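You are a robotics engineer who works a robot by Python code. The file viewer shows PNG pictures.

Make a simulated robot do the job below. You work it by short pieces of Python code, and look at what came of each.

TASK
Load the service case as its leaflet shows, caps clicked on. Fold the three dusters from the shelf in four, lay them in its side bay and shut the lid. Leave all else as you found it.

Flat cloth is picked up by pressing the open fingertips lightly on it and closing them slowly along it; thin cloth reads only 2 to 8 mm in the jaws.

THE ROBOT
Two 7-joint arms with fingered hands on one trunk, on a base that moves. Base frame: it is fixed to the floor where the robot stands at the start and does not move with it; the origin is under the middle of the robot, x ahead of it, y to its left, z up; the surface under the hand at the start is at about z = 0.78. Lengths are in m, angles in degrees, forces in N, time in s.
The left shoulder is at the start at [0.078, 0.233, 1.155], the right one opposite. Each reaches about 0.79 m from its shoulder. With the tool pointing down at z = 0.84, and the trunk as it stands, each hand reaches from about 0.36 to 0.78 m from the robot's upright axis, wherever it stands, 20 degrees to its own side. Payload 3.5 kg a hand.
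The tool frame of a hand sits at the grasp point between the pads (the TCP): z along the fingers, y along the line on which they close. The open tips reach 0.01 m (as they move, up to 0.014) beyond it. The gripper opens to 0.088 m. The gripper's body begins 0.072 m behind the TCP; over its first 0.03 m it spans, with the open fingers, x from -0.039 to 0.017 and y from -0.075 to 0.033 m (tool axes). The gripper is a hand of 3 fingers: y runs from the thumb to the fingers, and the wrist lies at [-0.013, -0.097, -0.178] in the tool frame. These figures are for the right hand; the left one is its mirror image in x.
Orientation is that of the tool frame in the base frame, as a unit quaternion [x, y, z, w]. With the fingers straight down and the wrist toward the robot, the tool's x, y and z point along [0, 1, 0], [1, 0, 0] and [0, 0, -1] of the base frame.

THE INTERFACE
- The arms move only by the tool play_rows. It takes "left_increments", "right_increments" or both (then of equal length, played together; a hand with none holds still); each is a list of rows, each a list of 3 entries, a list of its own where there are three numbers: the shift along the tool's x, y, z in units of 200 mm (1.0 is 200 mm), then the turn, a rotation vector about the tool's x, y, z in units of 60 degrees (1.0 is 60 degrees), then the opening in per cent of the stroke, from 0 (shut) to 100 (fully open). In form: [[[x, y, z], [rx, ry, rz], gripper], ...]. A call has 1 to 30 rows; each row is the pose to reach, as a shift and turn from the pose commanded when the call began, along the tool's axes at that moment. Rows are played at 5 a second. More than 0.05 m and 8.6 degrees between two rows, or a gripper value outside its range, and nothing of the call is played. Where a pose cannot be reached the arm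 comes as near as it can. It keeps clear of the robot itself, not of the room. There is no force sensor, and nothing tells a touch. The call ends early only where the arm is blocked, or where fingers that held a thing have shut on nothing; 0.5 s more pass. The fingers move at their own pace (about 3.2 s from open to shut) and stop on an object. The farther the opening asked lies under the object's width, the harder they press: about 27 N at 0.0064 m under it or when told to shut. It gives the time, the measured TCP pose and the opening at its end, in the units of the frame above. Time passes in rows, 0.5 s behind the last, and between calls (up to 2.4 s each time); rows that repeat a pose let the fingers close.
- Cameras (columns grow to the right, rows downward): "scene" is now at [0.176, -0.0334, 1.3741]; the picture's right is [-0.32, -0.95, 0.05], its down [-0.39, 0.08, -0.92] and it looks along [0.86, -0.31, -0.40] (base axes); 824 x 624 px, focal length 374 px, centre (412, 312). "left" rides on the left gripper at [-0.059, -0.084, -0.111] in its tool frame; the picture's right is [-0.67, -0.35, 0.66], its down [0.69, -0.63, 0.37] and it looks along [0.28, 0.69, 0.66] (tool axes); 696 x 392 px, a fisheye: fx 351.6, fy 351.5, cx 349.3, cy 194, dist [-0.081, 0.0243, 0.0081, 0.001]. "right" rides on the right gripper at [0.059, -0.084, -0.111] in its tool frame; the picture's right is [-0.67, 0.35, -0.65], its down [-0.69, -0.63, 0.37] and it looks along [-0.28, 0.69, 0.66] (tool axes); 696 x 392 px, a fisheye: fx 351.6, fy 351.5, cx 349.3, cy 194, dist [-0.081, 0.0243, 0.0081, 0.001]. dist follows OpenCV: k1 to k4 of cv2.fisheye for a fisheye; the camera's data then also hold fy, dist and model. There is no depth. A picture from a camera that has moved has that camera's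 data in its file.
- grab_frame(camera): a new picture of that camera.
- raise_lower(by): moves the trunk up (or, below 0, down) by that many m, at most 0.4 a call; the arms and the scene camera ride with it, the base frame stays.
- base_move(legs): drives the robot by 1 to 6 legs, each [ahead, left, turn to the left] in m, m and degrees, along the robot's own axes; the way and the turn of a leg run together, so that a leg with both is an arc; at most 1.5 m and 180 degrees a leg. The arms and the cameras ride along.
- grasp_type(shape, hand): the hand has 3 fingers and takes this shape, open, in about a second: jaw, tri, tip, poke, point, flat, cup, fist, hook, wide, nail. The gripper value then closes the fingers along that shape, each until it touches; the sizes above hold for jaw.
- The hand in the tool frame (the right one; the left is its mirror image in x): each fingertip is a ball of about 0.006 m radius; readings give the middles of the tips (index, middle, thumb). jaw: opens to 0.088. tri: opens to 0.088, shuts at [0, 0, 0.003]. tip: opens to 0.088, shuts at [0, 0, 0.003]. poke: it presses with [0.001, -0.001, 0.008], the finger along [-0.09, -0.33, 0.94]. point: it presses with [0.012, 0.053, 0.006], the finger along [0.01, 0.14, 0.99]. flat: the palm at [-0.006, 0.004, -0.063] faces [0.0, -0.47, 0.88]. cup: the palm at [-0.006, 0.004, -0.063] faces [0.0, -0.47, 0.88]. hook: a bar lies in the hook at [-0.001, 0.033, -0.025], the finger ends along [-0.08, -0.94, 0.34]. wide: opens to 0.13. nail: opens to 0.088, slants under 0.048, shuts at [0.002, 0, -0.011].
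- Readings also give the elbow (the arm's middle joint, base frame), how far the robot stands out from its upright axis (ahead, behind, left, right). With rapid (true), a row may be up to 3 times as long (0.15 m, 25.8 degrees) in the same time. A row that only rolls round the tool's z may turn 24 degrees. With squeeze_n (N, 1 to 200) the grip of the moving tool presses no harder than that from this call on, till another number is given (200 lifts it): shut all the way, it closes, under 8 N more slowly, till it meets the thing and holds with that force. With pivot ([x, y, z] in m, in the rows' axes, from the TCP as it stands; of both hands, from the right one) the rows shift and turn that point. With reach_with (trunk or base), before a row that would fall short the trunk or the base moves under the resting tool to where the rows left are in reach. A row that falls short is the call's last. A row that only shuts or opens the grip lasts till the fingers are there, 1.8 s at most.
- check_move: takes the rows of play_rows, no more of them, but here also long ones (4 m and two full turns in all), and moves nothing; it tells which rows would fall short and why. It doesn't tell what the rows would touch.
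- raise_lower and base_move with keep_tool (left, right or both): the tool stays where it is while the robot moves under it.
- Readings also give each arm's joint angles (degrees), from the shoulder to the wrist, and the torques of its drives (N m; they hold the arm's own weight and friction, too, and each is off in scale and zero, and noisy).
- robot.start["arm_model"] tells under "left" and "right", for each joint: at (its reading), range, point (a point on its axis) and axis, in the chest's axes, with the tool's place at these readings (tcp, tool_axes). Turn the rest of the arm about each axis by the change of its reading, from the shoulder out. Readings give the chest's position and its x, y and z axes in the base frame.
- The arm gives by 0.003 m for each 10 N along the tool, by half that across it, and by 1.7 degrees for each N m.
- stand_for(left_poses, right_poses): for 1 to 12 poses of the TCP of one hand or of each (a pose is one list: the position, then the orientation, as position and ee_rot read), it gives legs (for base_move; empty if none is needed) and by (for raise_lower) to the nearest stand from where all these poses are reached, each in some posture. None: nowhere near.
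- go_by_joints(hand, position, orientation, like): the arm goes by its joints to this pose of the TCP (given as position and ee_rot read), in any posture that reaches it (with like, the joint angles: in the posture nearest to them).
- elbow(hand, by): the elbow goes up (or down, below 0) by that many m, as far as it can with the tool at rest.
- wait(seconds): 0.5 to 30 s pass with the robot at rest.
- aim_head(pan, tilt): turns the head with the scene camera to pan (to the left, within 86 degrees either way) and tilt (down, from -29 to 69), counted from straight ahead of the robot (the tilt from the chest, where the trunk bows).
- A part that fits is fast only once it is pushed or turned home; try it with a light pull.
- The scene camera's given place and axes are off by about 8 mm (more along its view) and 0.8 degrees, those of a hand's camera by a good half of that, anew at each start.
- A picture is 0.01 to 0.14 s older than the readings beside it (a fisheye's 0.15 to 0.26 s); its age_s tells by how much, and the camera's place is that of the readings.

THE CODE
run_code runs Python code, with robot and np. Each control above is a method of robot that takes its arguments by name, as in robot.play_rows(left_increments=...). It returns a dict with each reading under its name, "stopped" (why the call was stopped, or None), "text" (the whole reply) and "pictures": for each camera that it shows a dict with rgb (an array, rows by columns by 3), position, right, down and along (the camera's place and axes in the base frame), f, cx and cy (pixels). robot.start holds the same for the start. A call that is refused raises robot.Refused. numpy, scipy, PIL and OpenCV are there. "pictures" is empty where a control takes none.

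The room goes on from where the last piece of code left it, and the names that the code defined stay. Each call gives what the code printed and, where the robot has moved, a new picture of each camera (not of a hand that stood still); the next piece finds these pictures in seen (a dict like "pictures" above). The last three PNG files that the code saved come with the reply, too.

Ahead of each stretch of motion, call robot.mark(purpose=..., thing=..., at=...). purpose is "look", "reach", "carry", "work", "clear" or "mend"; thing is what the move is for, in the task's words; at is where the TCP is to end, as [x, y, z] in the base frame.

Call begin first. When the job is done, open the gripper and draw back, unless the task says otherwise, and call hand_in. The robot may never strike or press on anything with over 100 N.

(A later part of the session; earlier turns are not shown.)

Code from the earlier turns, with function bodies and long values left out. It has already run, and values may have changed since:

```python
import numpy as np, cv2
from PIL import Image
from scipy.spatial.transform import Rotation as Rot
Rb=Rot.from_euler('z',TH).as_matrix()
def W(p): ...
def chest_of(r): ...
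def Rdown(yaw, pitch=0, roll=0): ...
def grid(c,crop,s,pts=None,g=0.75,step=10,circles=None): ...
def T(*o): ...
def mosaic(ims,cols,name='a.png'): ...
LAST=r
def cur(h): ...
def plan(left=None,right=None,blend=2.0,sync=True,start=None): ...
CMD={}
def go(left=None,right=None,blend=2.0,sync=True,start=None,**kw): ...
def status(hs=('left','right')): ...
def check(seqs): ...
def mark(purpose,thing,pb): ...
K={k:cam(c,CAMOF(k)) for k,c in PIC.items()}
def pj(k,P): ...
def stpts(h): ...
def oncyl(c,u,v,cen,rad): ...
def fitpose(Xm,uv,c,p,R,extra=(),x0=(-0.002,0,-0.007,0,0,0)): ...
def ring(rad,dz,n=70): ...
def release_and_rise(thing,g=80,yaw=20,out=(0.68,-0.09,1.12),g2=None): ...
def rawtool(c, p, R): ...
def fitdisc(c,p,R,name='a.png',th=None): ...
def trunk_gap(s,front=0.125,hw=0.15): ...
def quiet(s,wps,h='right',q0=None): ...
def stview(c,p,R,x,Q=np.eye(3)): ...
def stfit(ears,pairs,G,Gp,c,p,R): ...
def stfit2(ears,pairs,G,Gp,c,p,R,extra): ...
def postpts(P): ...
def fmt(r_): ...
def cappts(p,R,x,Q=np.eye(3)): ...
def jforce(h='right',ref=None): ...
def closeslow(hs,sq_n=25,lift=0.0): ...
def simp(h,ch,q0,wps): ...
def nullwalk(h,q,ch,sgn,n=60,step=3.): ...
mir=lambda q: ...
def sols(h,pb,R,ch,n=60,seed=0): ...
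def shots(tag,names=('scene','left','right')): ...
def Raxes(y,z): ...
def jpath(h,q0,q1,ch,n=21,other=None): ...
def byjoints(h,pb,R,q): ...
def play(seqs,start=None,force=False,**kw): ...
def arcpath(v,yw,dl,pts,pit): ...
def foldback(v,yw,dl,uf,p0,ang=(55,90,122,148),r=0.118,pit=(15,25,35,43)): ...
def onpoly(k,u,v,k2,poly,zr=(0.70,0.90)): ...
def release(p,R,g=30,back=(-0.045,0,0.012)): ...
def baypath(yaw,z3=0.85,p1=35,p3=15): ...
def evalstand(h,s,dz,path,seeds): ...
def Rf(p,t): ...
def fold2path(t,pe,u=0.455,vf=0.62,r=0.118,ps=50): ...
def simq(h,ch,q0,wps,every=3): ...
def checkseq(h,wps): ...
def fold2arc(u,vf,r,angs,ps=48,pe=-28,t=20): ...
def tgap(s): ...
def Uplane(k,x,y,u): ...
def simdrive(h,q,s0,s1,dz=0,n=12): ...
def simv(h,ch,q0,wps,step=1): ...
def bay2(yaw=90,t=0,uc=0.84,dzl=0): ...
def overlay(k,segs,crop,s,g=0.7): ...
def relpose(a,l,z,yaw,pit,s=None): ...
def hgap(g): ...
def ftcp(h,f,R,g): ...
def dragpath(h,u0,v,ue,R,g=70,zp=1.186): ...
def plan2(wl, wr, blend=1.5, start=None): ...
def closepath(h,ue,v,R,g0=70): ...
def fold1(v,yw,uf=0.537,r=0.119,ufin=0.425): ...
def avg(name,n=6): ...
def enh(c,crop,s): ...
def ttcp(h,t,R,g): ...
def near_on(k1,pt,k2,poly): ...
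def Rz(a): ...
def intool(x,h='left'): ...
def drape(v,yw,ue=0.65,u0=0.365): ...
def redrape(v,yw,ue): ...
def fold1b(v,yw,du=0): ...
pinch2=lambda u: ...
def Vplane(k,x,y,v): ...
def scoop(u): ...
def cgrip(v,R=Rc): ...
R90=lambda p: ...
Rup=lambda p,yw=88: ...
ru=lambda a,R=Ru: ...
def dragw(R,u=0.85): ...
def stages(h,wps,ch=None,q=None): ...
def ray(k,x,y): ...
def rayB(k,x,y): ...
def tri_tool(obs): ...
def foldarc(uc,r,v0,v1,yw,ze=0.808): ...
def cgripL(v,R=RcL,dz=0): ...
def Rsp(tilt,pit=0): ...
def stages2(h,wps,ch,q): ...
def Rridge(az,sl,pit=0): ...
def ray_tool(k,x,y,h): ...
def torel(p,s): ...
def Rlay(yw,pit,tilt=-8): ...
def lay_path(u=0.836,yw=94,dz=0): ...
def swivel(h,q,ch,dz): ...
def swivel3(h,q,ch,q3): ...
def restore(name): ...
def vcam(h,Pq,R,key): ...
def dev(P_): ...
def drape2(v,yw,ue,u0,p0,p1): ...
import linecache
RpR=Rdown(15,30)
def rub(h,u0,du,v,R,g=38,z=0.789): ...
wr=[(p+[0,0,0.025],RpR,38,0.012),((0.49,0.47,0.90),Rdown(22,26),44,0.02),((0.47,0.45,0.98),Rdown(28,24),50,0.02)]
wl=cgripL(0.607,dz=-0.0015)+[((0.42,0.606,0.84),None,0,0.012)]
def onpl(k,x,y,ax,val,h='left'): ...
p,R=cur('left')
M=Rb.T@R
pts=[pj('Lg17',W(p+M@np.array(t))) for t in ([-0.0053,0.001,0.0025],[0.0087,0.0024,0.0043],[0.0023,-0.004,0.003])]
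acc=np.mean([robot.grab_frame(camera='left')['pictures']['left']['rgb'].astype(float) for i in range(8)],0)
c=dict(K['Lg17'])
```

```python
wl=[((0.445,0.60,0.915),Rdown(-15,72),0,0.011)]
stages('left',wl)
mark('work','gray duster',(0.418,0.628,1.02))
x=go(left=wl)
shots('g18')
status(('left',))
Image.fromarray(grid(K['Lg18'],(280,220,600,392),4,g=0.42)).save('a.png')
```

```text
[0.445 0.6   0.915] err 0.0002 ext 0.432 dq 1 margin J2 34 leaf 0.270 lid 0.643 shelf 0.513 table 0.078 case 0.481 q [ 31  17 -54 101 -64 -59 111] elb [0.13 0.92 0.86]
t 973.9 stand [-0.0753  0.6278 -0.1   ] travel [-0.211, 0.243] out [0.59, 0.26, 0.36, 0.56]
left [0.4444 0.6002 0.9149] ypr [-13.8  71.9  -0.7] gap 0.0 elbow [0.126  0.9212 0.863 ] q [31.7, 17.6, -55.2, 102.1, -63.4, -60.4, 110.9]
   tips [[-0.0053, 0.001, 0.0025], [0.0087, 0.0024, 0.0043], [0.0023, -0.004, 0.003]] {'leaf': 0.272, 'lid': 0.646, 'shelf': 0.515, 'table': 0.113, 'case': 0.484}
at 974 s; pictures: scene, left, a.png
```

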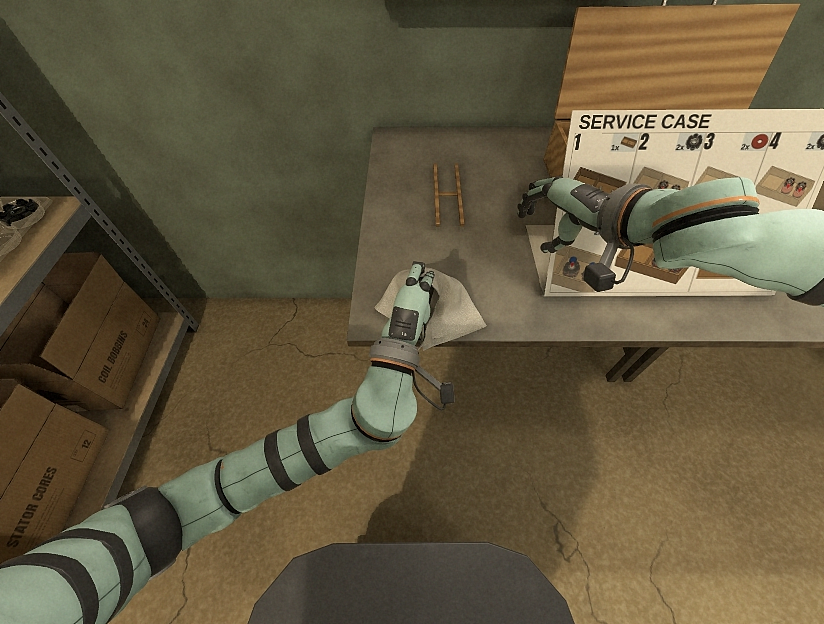

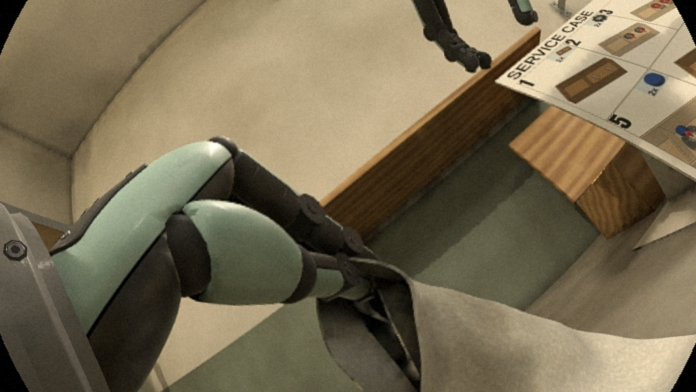

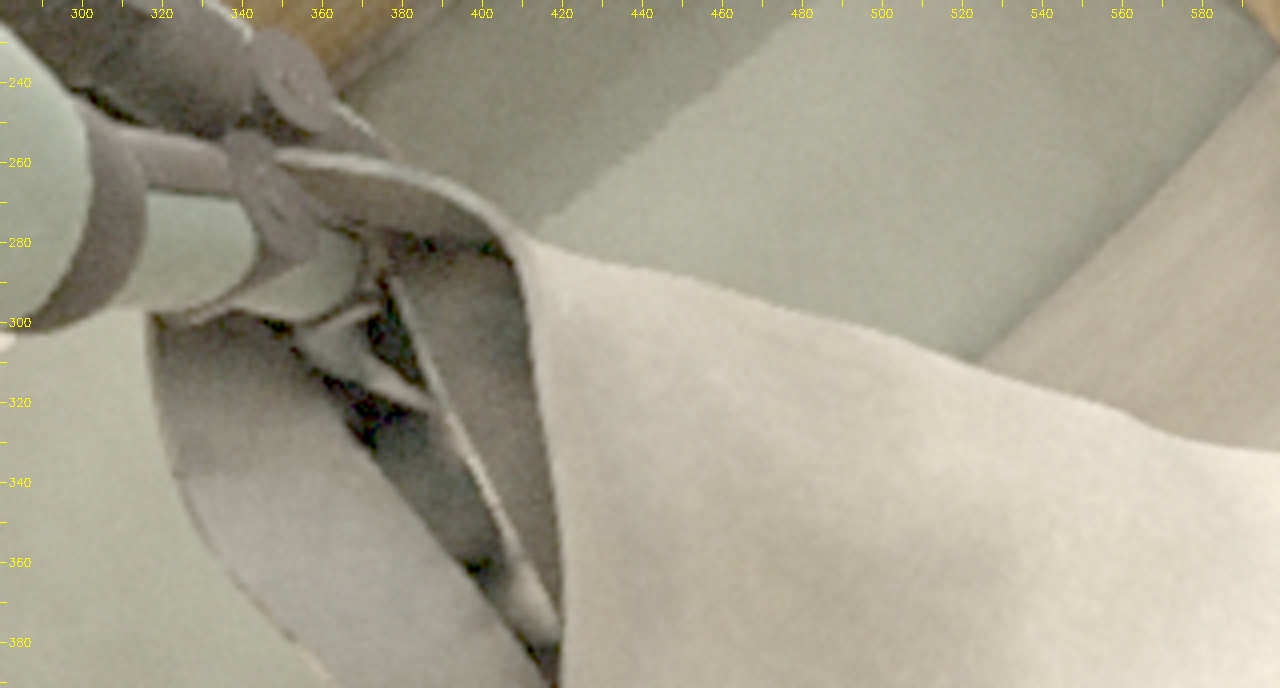

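```python
wl=[((0.447,0.612,0.985),Rdown(-32,72),0,0.011),((0.418,0.628,1.02),Rdown(-58,63),0,0.008)]
stages('left',wl)
x=go(left=wl)
shots('g19')
status()
Image.fromarray(grid(K['Cg19'],(340,150,520,330),5,g=0.8)).save('a.png')
Image.fromarray(grid(K['Rg19'],(0,0,300,300),3,g=0.7)).save('b.png')
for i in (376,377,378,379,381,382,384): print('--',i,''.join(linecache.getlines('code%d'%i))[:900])
```

```text
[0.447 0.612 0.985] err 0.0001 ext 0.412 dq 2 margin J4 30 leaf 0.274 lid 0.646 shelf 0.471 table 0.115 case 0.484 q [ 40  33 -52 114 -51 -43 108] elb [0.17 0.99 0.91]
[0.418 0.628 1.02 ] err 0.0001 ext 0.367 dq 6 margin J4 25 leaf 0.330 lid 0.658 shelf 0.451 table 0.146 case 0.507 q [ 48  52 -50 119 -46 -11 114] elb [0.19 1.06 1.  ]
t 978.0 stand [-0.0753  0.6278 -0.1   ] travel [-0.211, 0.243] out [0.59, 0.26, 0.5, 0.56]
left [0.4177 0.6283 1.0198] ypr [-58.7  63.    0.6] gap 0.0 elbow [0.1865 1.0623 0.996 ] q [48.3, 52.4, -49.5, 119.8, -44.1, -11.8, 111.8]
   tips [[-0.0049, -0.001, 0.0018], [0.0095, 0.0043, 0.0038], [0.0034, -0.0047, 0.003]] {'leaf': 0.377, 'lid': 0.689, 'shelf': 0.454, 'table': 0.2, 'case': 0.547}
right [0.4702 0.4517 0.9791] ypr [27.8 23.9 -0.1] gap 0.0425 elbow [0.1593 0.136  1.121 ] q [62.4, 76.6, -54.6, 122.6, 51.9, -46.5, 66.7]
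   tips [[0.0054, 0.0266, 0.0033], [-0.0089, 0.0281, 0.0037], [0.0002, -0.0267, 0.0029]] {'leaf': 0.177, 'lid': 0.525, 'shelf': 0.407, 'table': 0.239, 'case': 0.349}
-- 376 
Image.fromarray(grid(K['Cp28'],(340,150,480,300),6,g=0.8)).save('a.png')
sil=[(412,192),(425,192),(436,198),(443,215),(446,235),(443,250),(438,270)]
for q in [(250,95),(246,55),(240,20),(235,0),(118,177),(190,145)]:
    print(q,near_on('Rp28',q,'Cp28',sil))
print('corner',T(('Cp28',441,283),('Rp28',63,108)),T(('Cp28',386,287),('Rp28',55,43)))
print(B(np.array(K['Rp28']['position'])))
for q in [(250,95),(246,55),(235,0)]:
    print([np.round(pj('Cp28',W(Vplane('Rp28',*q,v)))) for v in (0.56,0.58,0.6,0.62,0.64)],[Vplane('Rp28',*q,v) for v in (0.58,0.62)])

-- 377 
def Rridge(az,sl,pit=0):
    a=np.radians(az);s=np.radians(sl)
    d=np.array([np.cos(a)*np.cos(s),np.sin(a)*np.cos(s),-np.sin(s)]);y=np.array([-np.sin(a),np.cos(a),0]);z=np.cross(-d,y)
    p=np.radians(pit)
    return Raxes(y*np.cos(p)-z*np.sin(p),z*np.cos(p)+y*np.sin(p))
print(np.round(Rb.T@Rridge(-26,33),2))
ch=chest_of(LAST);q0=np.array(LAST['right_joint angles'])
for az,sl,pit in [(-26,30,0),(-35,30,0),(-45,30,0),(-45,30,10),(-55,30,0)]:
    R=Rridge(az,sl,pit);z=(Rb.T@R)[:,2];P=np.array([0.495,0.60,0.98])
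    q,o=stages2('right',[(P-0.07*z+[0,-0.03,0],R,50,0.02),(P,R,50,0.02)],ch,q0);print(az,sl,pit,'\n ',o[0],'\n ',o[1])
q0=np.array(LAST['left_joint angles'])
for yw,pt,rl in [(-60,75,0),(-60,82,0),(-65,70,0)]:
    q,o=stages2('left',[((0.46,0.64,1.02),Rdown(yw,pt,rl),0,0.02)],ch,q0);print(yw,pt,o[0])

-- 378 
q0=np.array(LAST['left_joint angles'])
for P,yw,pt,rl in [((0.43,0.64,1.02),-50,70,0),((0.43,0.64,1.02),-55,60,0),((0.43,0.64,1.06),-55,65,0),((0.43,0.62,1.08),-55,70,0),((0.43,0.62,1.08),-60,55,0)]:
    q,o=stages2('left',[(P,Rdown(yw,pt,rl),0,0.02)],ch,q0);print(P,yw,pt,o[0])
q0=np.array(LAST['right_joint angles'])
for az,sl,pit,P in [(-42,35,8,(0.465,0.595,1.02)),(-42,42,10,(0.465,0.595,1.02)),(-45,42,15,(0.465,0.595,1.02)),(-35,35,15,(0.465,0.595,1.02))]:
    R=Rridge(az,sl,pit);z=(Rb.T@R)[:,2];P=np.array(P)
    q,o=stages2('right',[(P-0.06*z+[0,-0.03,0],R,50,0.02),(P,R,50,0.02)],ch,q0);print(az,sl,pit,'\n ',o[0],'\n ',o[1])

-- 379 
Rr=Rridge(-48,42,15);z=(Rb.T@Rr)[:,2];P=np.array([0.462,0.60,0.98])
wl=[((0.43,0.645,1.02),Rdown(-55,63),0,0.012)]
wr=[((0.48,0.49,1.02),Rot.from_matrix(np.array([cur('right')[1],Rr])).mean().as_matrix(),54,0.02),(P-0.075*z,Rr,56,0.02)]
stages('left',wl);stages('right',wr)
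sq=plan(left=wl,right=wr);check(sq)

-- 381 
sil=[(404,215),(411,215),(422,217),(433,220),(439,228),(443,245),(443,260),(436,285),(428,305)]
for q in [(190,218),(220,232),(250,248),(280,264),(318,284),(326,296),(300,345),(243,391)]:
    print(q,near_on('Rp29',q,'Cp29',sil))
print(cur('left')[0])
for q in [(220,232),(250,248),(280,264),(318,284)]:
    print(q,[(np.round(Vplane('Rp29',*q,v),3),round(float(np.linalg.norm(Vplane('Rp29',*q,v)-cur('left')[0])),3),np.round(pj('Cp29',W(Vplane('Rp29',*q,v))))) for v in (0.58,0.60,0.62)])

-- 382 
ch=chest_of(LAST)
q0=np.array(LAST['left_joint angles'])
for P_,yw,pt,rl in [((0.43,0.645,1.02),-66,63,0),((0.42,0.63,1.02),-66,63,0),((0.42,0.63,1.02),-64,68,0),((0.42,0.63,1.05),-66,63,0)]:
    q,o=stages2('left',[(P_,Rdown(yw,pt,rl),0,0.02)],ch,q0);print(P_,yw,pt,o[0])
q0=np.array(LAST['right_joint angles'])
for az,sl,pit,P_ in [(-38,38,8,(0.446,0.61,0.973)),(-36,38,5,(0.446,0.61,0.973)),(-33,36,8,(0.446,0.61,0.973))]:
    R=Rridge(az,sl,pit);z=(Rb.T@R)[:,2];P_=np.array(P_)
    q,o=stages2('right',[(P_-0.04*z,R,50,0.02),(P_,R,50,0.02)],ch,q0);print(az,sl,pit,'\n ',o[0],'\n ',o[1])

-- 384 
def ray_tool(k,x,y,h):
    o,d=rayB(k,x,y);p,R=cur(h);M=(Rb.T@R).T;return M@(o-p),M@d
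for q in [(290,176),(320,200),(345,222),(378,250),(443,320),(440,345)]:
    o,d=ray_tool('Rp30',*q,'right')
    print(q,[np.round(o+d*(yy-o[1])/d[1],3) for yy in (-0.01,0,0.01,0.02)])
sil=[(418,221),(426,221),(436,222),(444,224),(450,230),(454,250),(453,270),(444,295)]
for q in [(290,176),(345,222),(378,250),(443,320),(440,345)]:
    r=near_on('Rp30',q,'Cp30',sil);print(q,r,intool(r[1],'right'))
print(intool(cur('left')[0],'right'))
at 979 s; pictures: scene, left, a.png, b.png
```

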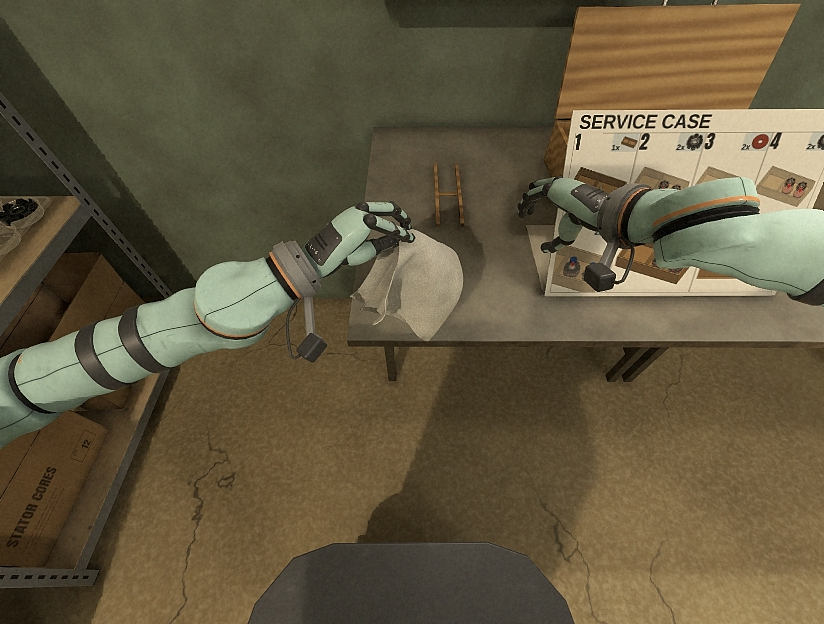

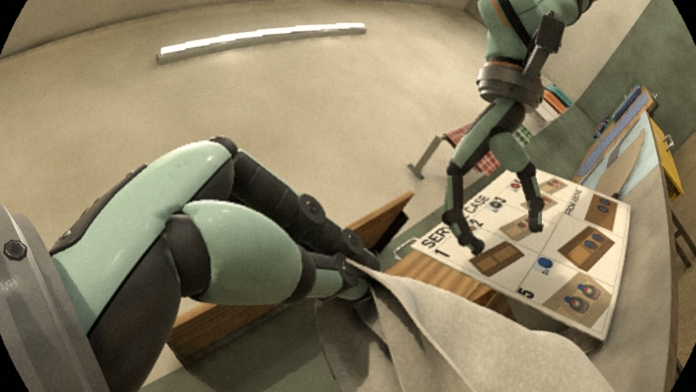

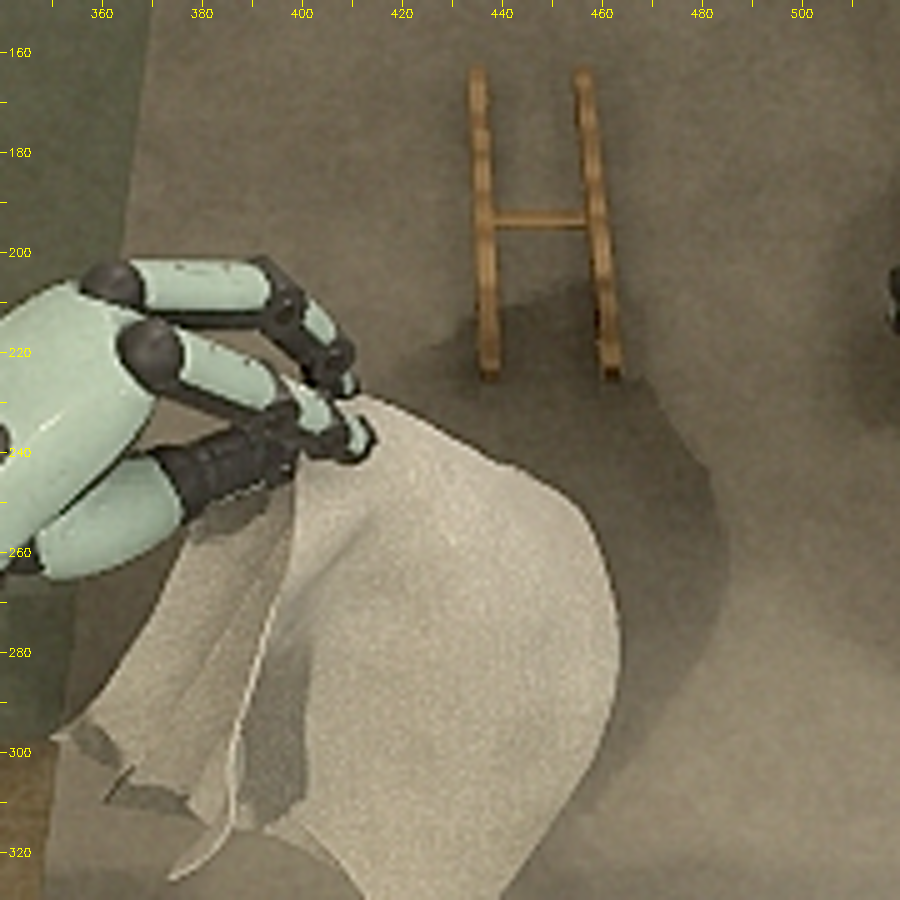

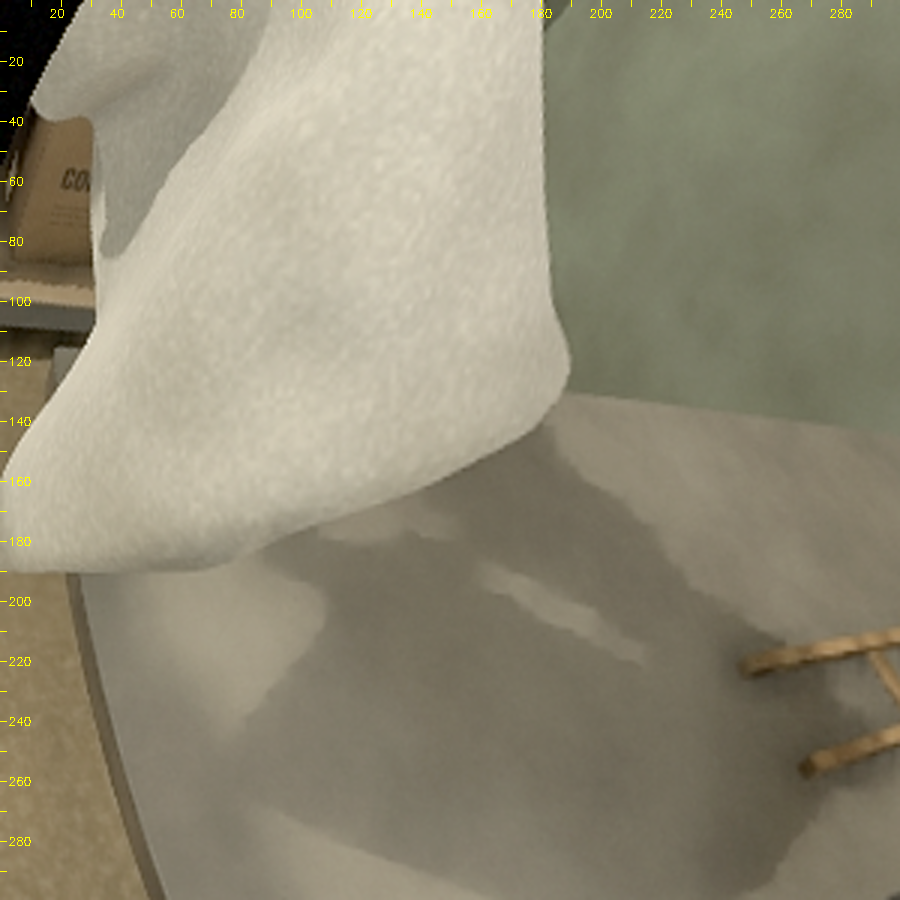

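```python
shots('g20')
mosaic([grid(K['Cg20'],(335,190,485,350),5,g=0.8),grid(K['Cp30'],(335,190,485,350),5,g=0.8)],2)
mosaic([grid(K['Lg20'],(290,230,640,392),4,g=0.5),grid(K['Lp30'],(290,230,640,392),4,g=0.5)],1,'b.png')
silC=[(414,229),(425,234),(440,242),(448,246),(455,252),(460,262),(463,280),(460,298),(450,315),(438,330),(428,340)]
silL=[(380,270),(420,281),(460,295),(500,315),(540,330),(565,335),(585,352),(610,380)]
for q in [(180,10),(181,50),(184,100),(189,120),(178,143),(130,165),(70,189)]:
    print(q,near_on('Rg20',q,'Cg20',silC))
for q in silL: print('L',q,near_on('Lg20',q,'Cg20',silC))
```

```text
(180, 10) (np.float64(0.0), array([0.4438, 0.5988, 0.9931]), array([429.875, 236.6  ]))
(181, 50) (np.float64(0.0), array([0.4558, 0.5887, 0.9751]), array([436.625, 240.2  ]))
(184, 100) (np.float64(0.0), array([0.4705, 0.574 , 0.9519]), array([445.6, 244.8]))
(189, 120) (np.float64(0.0), array([0.4851, 0.5727, 0.938 ]), array([445.2, 244.6]))
(178, 143) (np.float64(0.0), array([0.4719, 0.5575, 0.9322]), array([455.875, 253.75 ]))
(130, 165) (np.float64(0.0), array([0.4383, 0.55  , 0.9213]), array([462.325, 275.95 ]))
(70, 189) (np.float64(0.0), array([0.4103, 0.558 , 0.8918]), array([456.5 , 303.95]))
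L (380, 270) (np.float64(0.0001), array([0.4278, 0.6105, 1.0151]), array([421.425, 232.375]))
L (420, 281) (np.float64(0.0), array([0.4322, 0.5925, 0.9988]), array([435.5, 239.6]))
L (460, 295) (np.float64(0.0), array([0.4385, 0.5717, 0.9775]), array([450.275, 247.95 ]))
L (500, 315) (np.float64(0.0001), array([0.4398, 0.5562, 0.9494]), array([459.875, 261.75 ]))
L (540, 330) (np.float64(0.0001), array([0.4274, 0.5506, 0.9244]), array([462.925, 280.45 ]))
L (565, 335) (np.float64(0.0), array([0.4124, 0.5538, 0.9147]), array([460.825, 293.05 ]))
L (585, 352) (np.float64(0.0001), array([0.4046, 0.5589, 0.9002]), array([456.75 , 303.525]))
L (610, 380) (np.float64(0.0001), array([0.3935, 0.5706, 0.8821]), array([448.2 , 317.25]))
at 979 s; pictures: a.png, b.png
```

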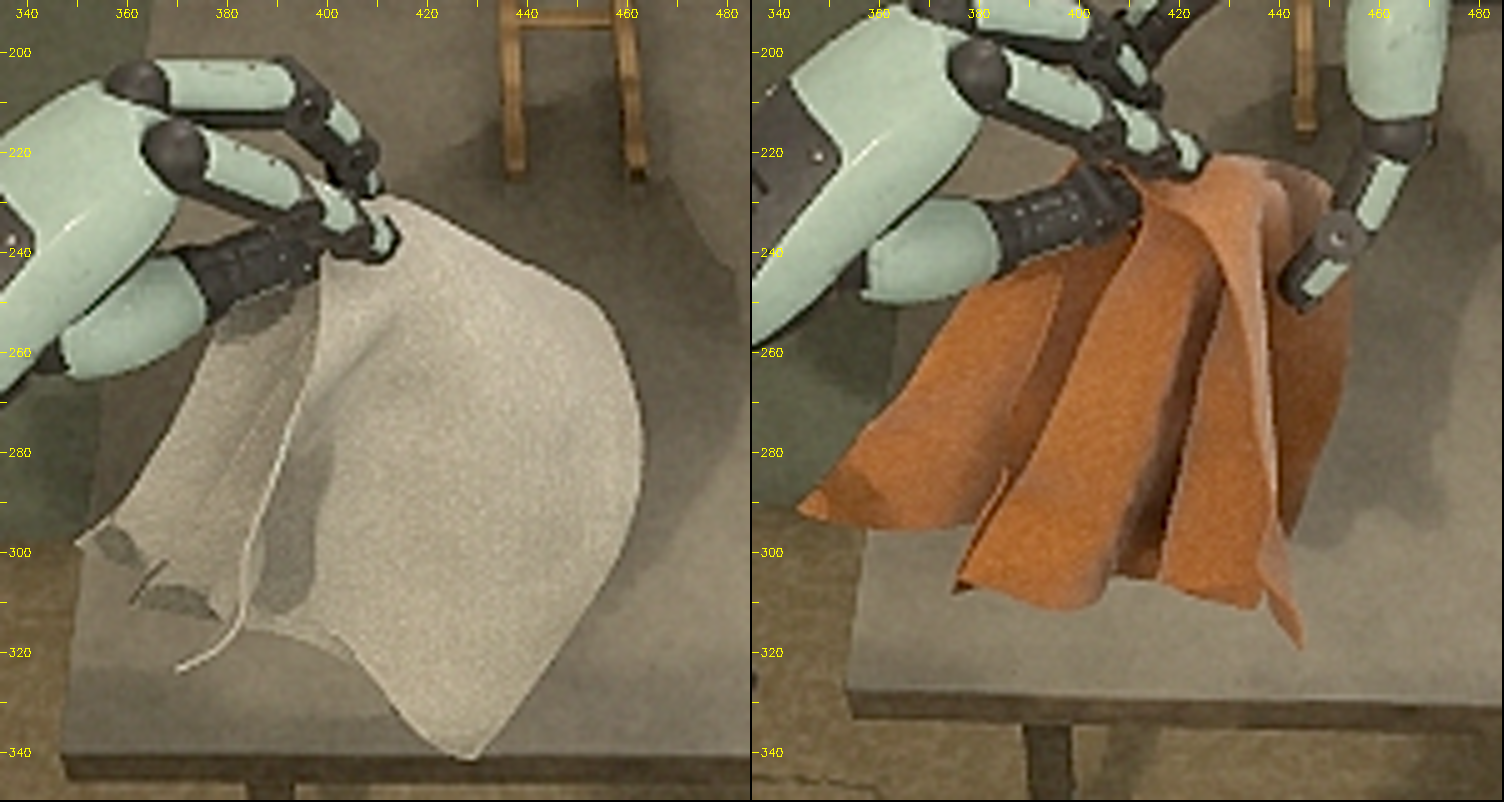

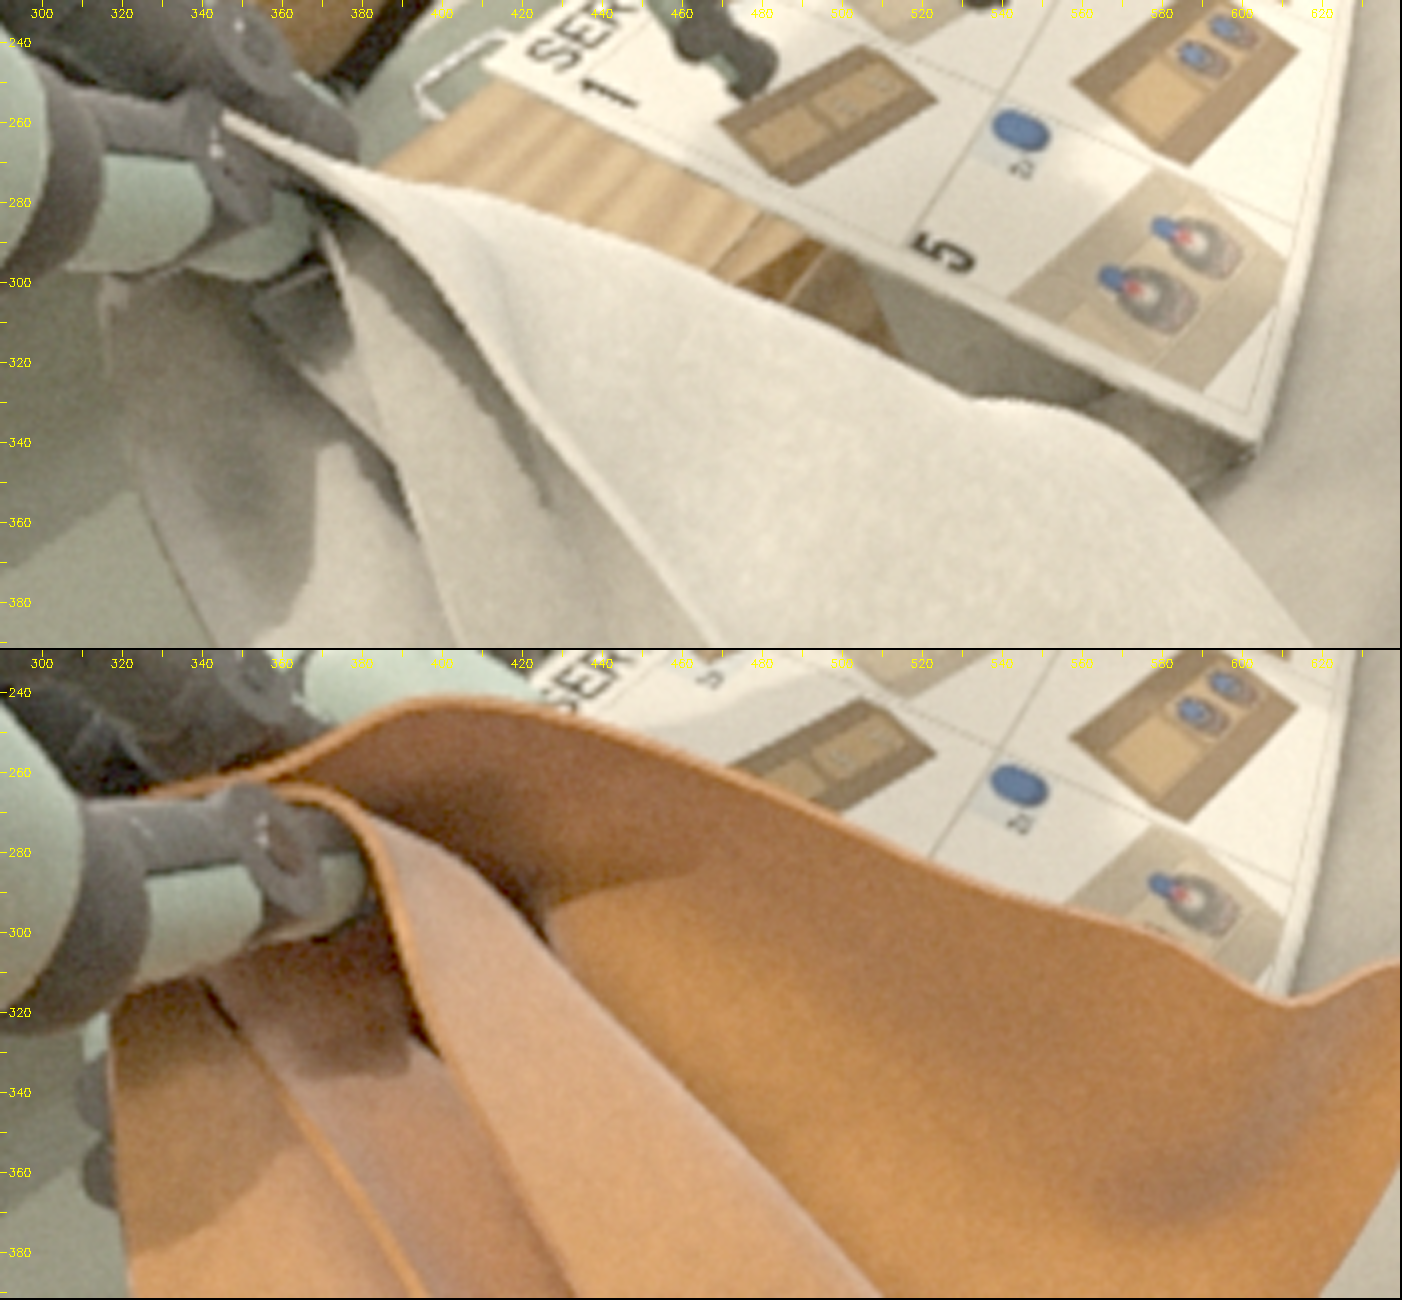

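```python
Rr=Rridge(-45,40,8);M=Rb.T@Rr;z=M[:,2];C0=np.array([0.452,0.592,0.982]);P=C0+0.02*z
wr=[((0.485,0.50,1.015),Rot.from_matrix(np.array([cur('right')[1],Rr])).mean().as_matrix(),60,0.02),(C0-0.035*z,Rr,68,0.016)]
q=stages('right',wr);stages('right',[(P+0.006*z,Rr,60,0.01)],q=q)
sq=plan(right=wr);check(sq)
print(np.round(M,2),P)
```

```text
[0.485 0.5   1.015] err 0.0001 ext 0.409 dq 15 margin J4 22 leaf 0.158 lid 0.497 shelf 0.351 table 0.241 case 0.338 q [ 78  70 -63 103 105 -42  31] elb [0.2  0.17 1.15]
[0.464 0.573 1.009] err 0.0001 ext 0.458 dq 6 margin J5 30 leaf 0.149 lid 0.481 shelf 0.327 table 0.253 case 0.327 q [ 77  56 -59  90 134 -54  20] elb [0.25 0.22 1.11]
[0.443 0.606 0.962] err 0.0002 ext 0.457 dq 1 margin J5 30 leaf 0.149 lid 0.481 shelf 0.328 table 0.206 case 0.326 q [ 74  53 -63  94 125 -45  22] elb [0.25 0.22 1.09]
every row is in reach
right fingertips at the last pose, as now bent (base frame): [[0.532, 0.548, 1.012], [0.54, 0.54, 1.003], [0.49, 0.514, 1.003]]
[[-0.54  0.76 -0.35]
 [ 0.54  0.64  0.55]
 [ 0.64  0.11 -0.76]] [0.445  0.603  0.9668]
at 979 s; pictures: scene
```

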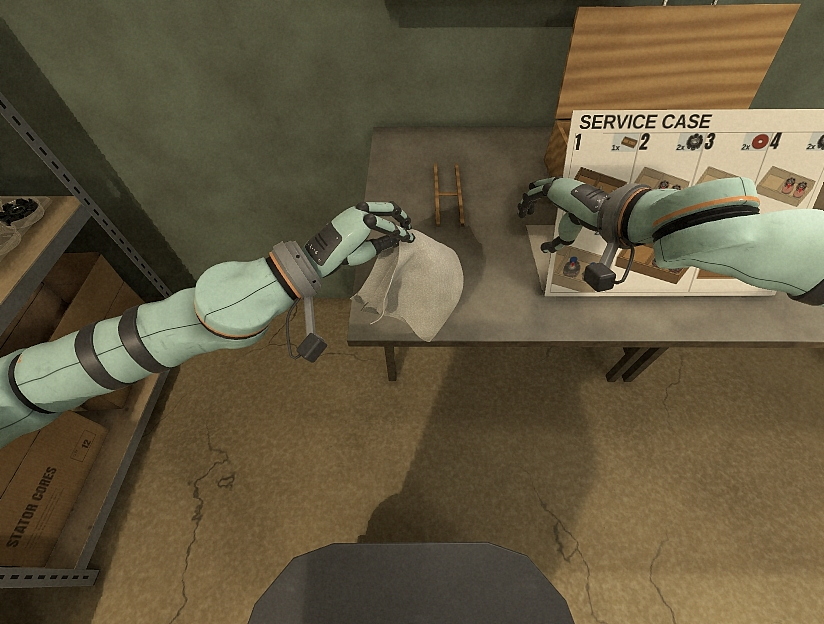

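```python
mark('reach','gray duster',P)
play(sq)
shots('g21')
status()
Image.fromarray(grid(K['Cg21'],(340,150,520,350),5,g=0.8)).save('a.png')
Image.fromarray(grid(K['Rg21'],(60,40,520,392),3,g=0.7)).save('b.png')
```

```text
t 982.2 stand [-0.0753  0.6278 -0.1   ] travel [-0.211, 0.243] out [0.6, 0.26, 0.5, 0.49]
left [0.4177 0.6287 1.0199] ypr [-58.5  63.2   0.6] gap 0.0 elbow [0.1865 1.0623 0.997 ] q [48.3, 52.5, -49.6, 119.9, -44.0, -12.0, 111.8]
   tips [[-0.0049, -0.001, 0.0018], [0.0095, 0.0043, 0.0038], [0.0034, -0.0047, 0.003]] {'leaf': 0.377, 'lid': 0.689, 'shelf': 0.454, 'table': 0.2, 'case': 0.547}
right [0.4632 0.5715 1.0085] ypr [39.6  6.  40.4] gap 0.059 elbow [0.2428 0.2119 1.113 ] q [76.6, 57.4, -58.7, 91.1, 133.7, -53.5, 21.0]
   tips [[0.005, 0.0364, 0.0041], [-0.009, 0.0362, 0.0031], [-0.0002, -0.0358, 0.0027]] {'leaf': 0.155, 'lid': 0.485, 'shelf': 0.332, 'table': 0.256, 'case': 0.332}
at 982 s; pictures: scene, right, a.png, b.png
```

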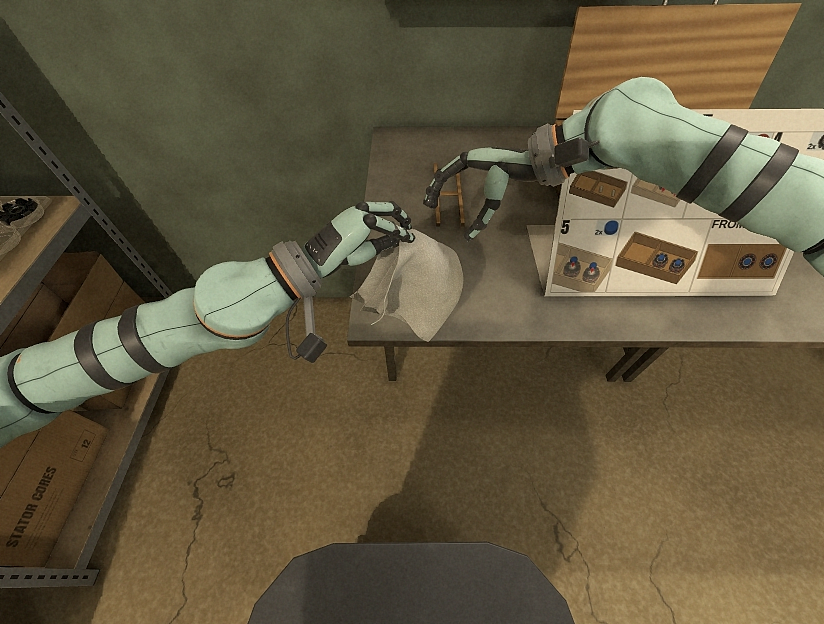

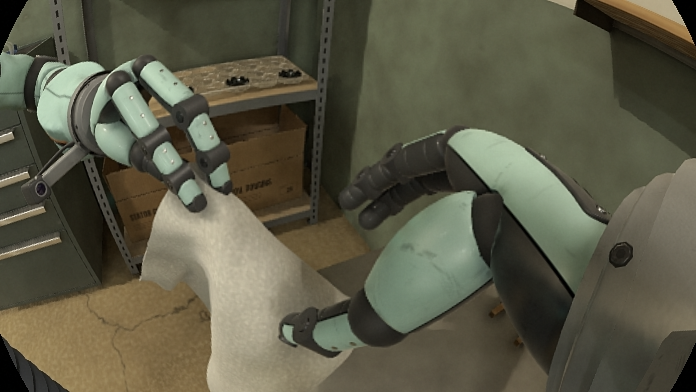

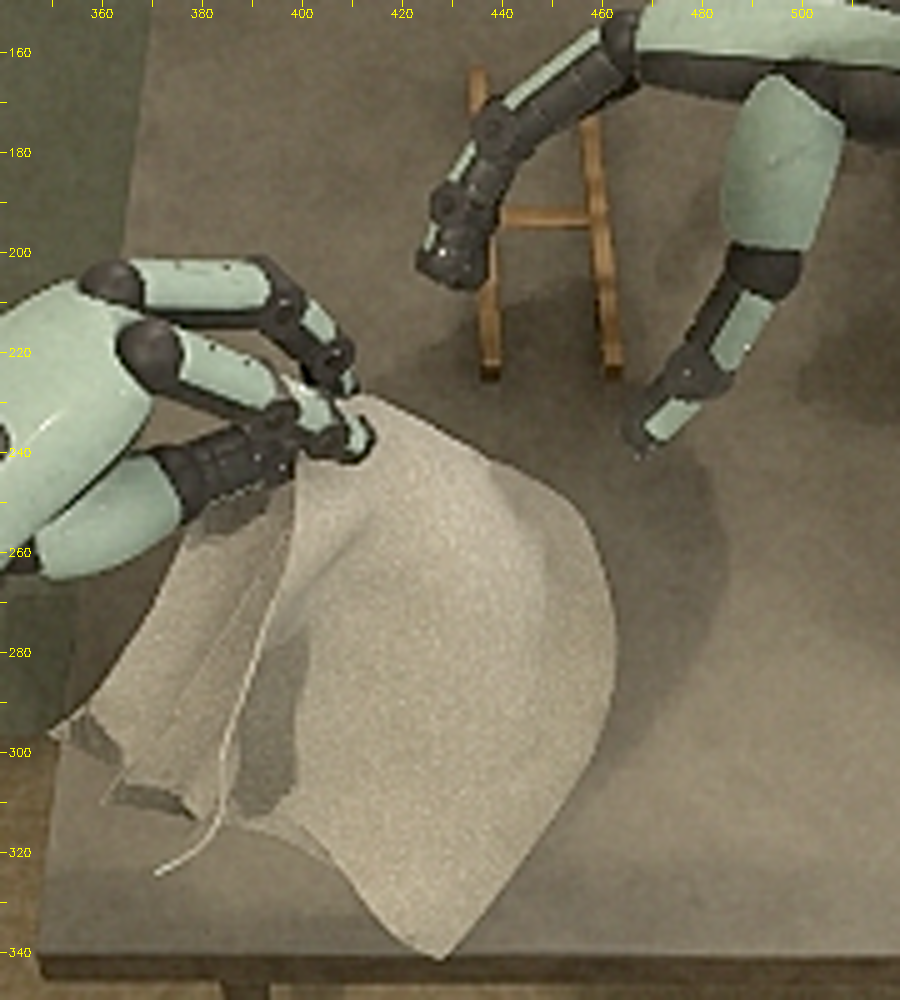

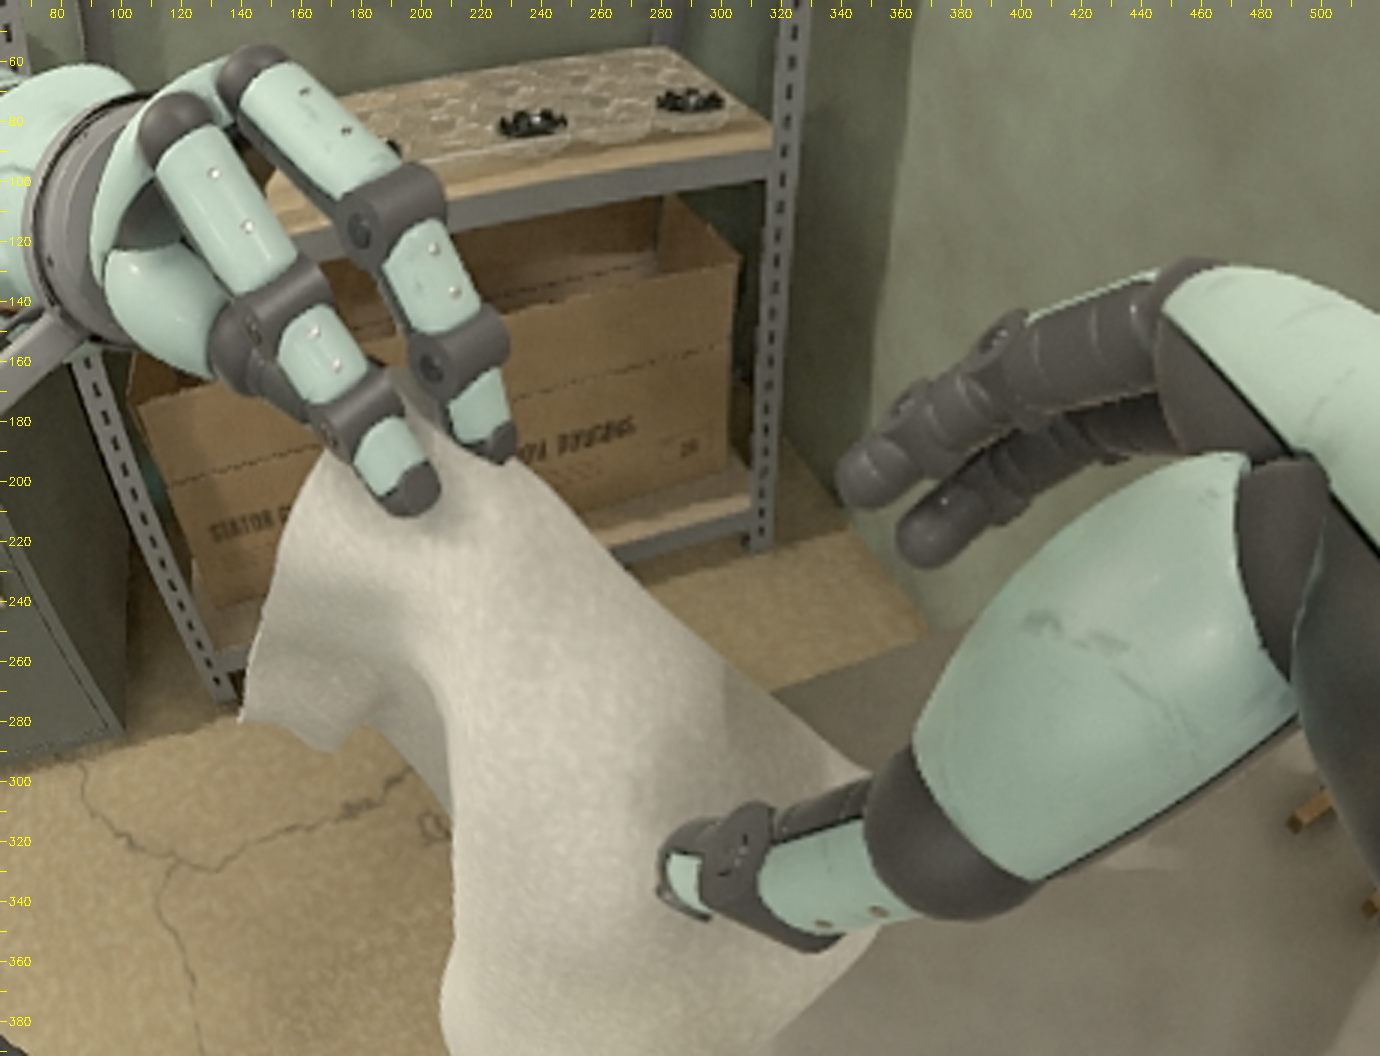

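```python
import matplotlib
```

```text
Traceback (most recent call last):
  File "code458", line 1, in <module>
    import matplotlib
ModuleNotFoundError: No module named 'matplotlib'
at 982 s; pictures: none, as the robot has not moved
```

```python
sil={'Cg21':[(414,229),(425,234),(437,241),(448,246),(455,252)],
'Rg21':[(232,192),(265,228),(300,258),(330,283),(350,297)],
'Rg20':[(180,10),(181,50),(184,100)],
'Lg20':[(400,275),(440,287),(480,305),(530,329)]}
sil2={'Rg21':[(205,270),(210,300),(211,350),(207,378)]}
def sect(k,pts,x0):
    # tangent plane through camera & silhouette -> line in plane x=x0
    out=[]
    for a,b in zip(pts[:-1],pts[1:]):
        o,d1=ray_tool(k,*a,'right');o,d2=ray_tool(k,*b,'right');n=np.cross(d1,d2);n/=np.linalg.norm(n)
        c=n@o-n[0]*x0;nn=n[1:];s=np.linalg.norm(nn);out.append((nn/s,c/s))
    return out
ims=[]
for x0 in (0.015,0.0,-0.02):
    im=np.full((500,500,3),255,np.uint8);f=lambda y,z:(int(250+y*4000),int(50+z*4000))
    for t in np.arange(-0.06,0.12,0.01):
        cv2.line(im,f(t,-0.02),f(t,0.12),(225,225,225),1);cv2.line(im,f(-0.07,t),f(0.07,t),(225,225,225),1)
    cv2.line(im,f(0,-0.02),f(0,0.12),(120,120,120),1);cv2.line(im,f(-.07,0),f(.07,0),(120,120,120),1)
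    for (k,pts),col in zip(list(sil.items())+list(sil2.items()),[(255,0,0),(0,160,0),(0,0,255),(200,0,200),(0,170,170)]):
        for n,c in sect(k,pts,x0)[:3]:
            p0=n*c;t=np.array([-n[1],n[0]]);cv2.line(im,f(*(p0-0.3*t)),f(*(p0+0.3*t)),col,1)
    ims.append(im)
mosaic(ims,3)
print('left pinch',intool(cur('left')[0],'right'))
rimC=[(448,246),(455,252),(460,262),(463,280),(460,298),(450,315),(438,330),(428,341)]
for q in [(352,350),(335,370),(318,388)]:
    r=near_on('Rg21',q,'Cg21',rimC);print(q,r,intool(r[1],'right'))
for q in [(189,120),(178,143),(130,165),(70,189),(5,189)]:
    r=near_on('Rg20',q,'Cg20',rimC);print(q,r,intool(r[1],'right'))
print('top right corner',T(('Cg21',371,324),('Rg21',140,279)))
```

```text
left pinch [0.0629 0.0027 0.0388]
(352, 350) (np.float64(0.0), array([0.4745, 0.5574, 0.9292]), array([455.875, 253.75 ])) [-0.0648 -0.0086  0.0484]
(335, 370) (np.float64(0.0001), array([0.4598, 0.5517, 0.9241]), array([460.225, 263.35 ])) [-0.0633 -0.024   0.0543]
(318, 388) (np.float64(0.0), array([0.447 , 0.5488, 0.9121]), array([462.25, 275.5 ])) [-0.0657 -0.0369  0.0663]
(189, 120) (np.float64(0.0006), array([0.4801, 0.569 , 0.9409]), array([448., 246.])) [-0.054   0.0043  0.0439]
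(178, 143) (np.float64(0.0), array([0.4719, 0.5575, 0.9322]), array([455.875, 253.75 ])) [-0.0614 -0.0102  0.0471]
(130, 165) (np.float64(0.0), array([0.4383, 0.55  , 0.9213]), array([462.325, 275.95 ])) [-0.0545 -0.0418  0.063 ]
(70, 189) (np.float64(0.0), array([0.4103, 0.558 , 0.8918]), array([456.5 , 303.95])) [-0.054  -0.0613  0.0996]
(5, 189) (np.float64(0.0), array([0.3801, 0.5981, 0.8411]), array([428.75 , 340.175])) [-0.0486 -0.0643  0.1707]
top right corner (array([0.3559, 0.6756, 0.9202]), array([0.0027, 0.0027]))
at 982 s; pictures: a.png
```

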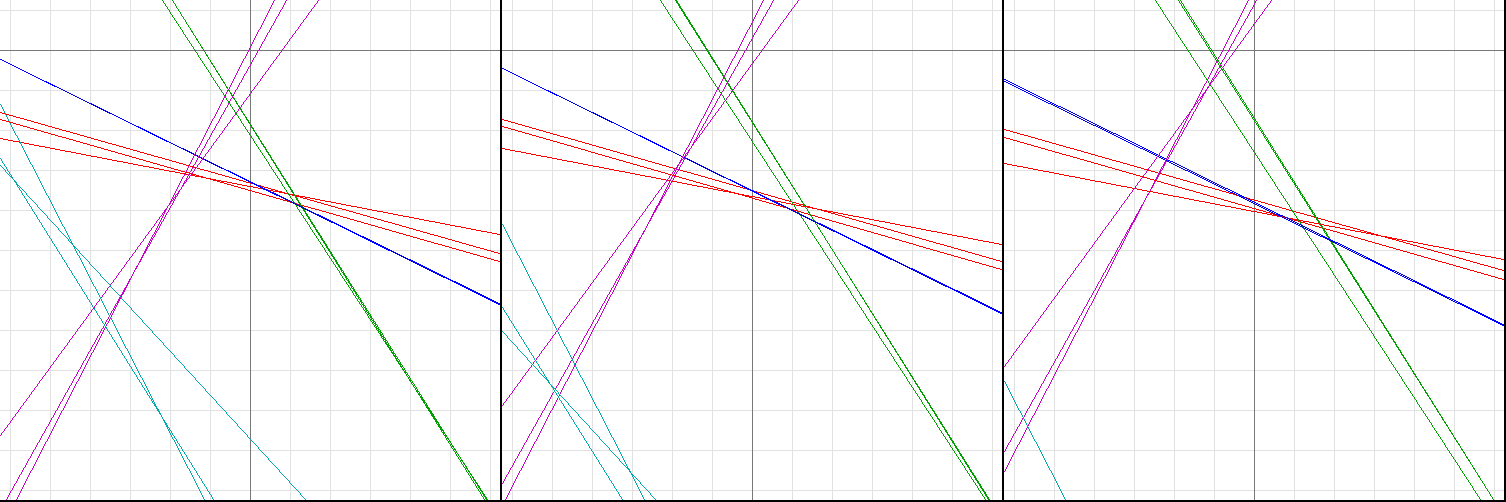

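```python
p,R=cur('right');M=Rb.T@R
P=p+M@np.array([0.002,-0.0065,0.057]);Rr=Rridge(-51,43,8);M2=Rb.T@Rr
print(P,np.round(M.T@M2,2))
wr=[(P-0.03*M2[:,2],Rr,70,0.010),(P,Rr,66,0.009),(P,None,0,0.01,12),(None,None,0,0.01,2)]
stages('right',wr)
mark('reach','gray duster',P)
x=go(right=wr,blend=0.7)
shots('g22')
status()
Image.fromarray(grid(K['Cg22'],(340,170,520,360),5,g=0.8)).save('a.png')
```

```text
[0.4371 0.5998 0.9659] [[ 1.   -0.08  0.04]
 [ 0.08  0.99  0.07]
 [-0.04 -0.07  1.  ]]
[0.447 0.581 0.988] err 0.0001 ext 0.450 dq 4 margin J5 31 leaf 0.155 lid 0.487 shelf 0.334 table 0.228 case 0.332 q [ 74  59 -62  98 125 -42  27] elb [0.23 0.2  1.1 ]
[0.437 0.6   0.966] err 0.0002 ext 0.428 dq 2 margin J5 40 leaf 0.163 lid 0.503 shelf 0.363 table 0.207 case 0.336 q [ 73  57 -65 100 119 -37  30] elb [0.24 0.21 1.1 ]
[0.437 0.6   0.966] err 0.0000 ext 0.423 dq 0 margin J4 44 leaf 0.164 lid 0.509 shelf 0.375 table 0.207 case 0.338 q [ 73  57 -65 100 119 -37  30] elb [0.24 0.21 1.1 ]
Traceback (most recent call last):
  File "code460", line 5, in <module>
    stages('right',wr)
    ~~~~~~^^^^^^^^^^^^
  File "code331", line 5, in stages
    q,s=simp(h,ch,q,[wp]);print(np.round(wp[0],3),s)
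                                ~~~~~~~~^^^^^^^^^
TypeError: unsupported operand type(s) for *: 'NoneType' and 'float'
at 982 s; pictures: none, as the robot has not moved
```

```python
mark('reach','gray duster',P)
x=go(right=wr,blend=0.7)
shots('g22')
status()
Image.fromarray(grid(K['Cg22'],(340,170,520,360),5,g=0.8)).save('a.png')
```

```text
t 988.0 stand [-0.0753  0.6278 -0.1   ] travel [-0.211, 0.243] out [0.57, 0.26, 0.5, 0.49]
left [0.4178 0.6288 1.0197] ypr [-58.6  63.    0.6] gap 0.0 elbow [0.1865 1.0623 0.996 ] q [48.3, 52.5, -49.6, 119.8, -44.0, -11.9, 111.8]
   tips [[-0.0049, -0.001, 0.0018], [0.0095, 0.0043, 0.0038], [0.0034, -0.0047, 0.003]] {'leaf': 0.377, 'lid': 0.689, 'shelf': 0.453, 'table': 0.2, 'case': 0.547}
right [0.4376 0.6002 0.9662] ypr [34.   5.8 43.3] gap 0.0075 elbow [0.2372 0.2073 1.096 ] q [73.3, 57.4, -64.0, 100.1, 119.0, -38.0, 29.9]
   tips [[0.0025, 0.009, 0.0031], [-0.0104, 0.0087, 0.002], [0.0012, -0.0022, 0.0]] {'leaf': 0.167, 'lid': 0.511, 'shelf': 0.376, 'table': 0.21, 'case': 0.341}
at 989 s; pictures: scene, right, a.png
```

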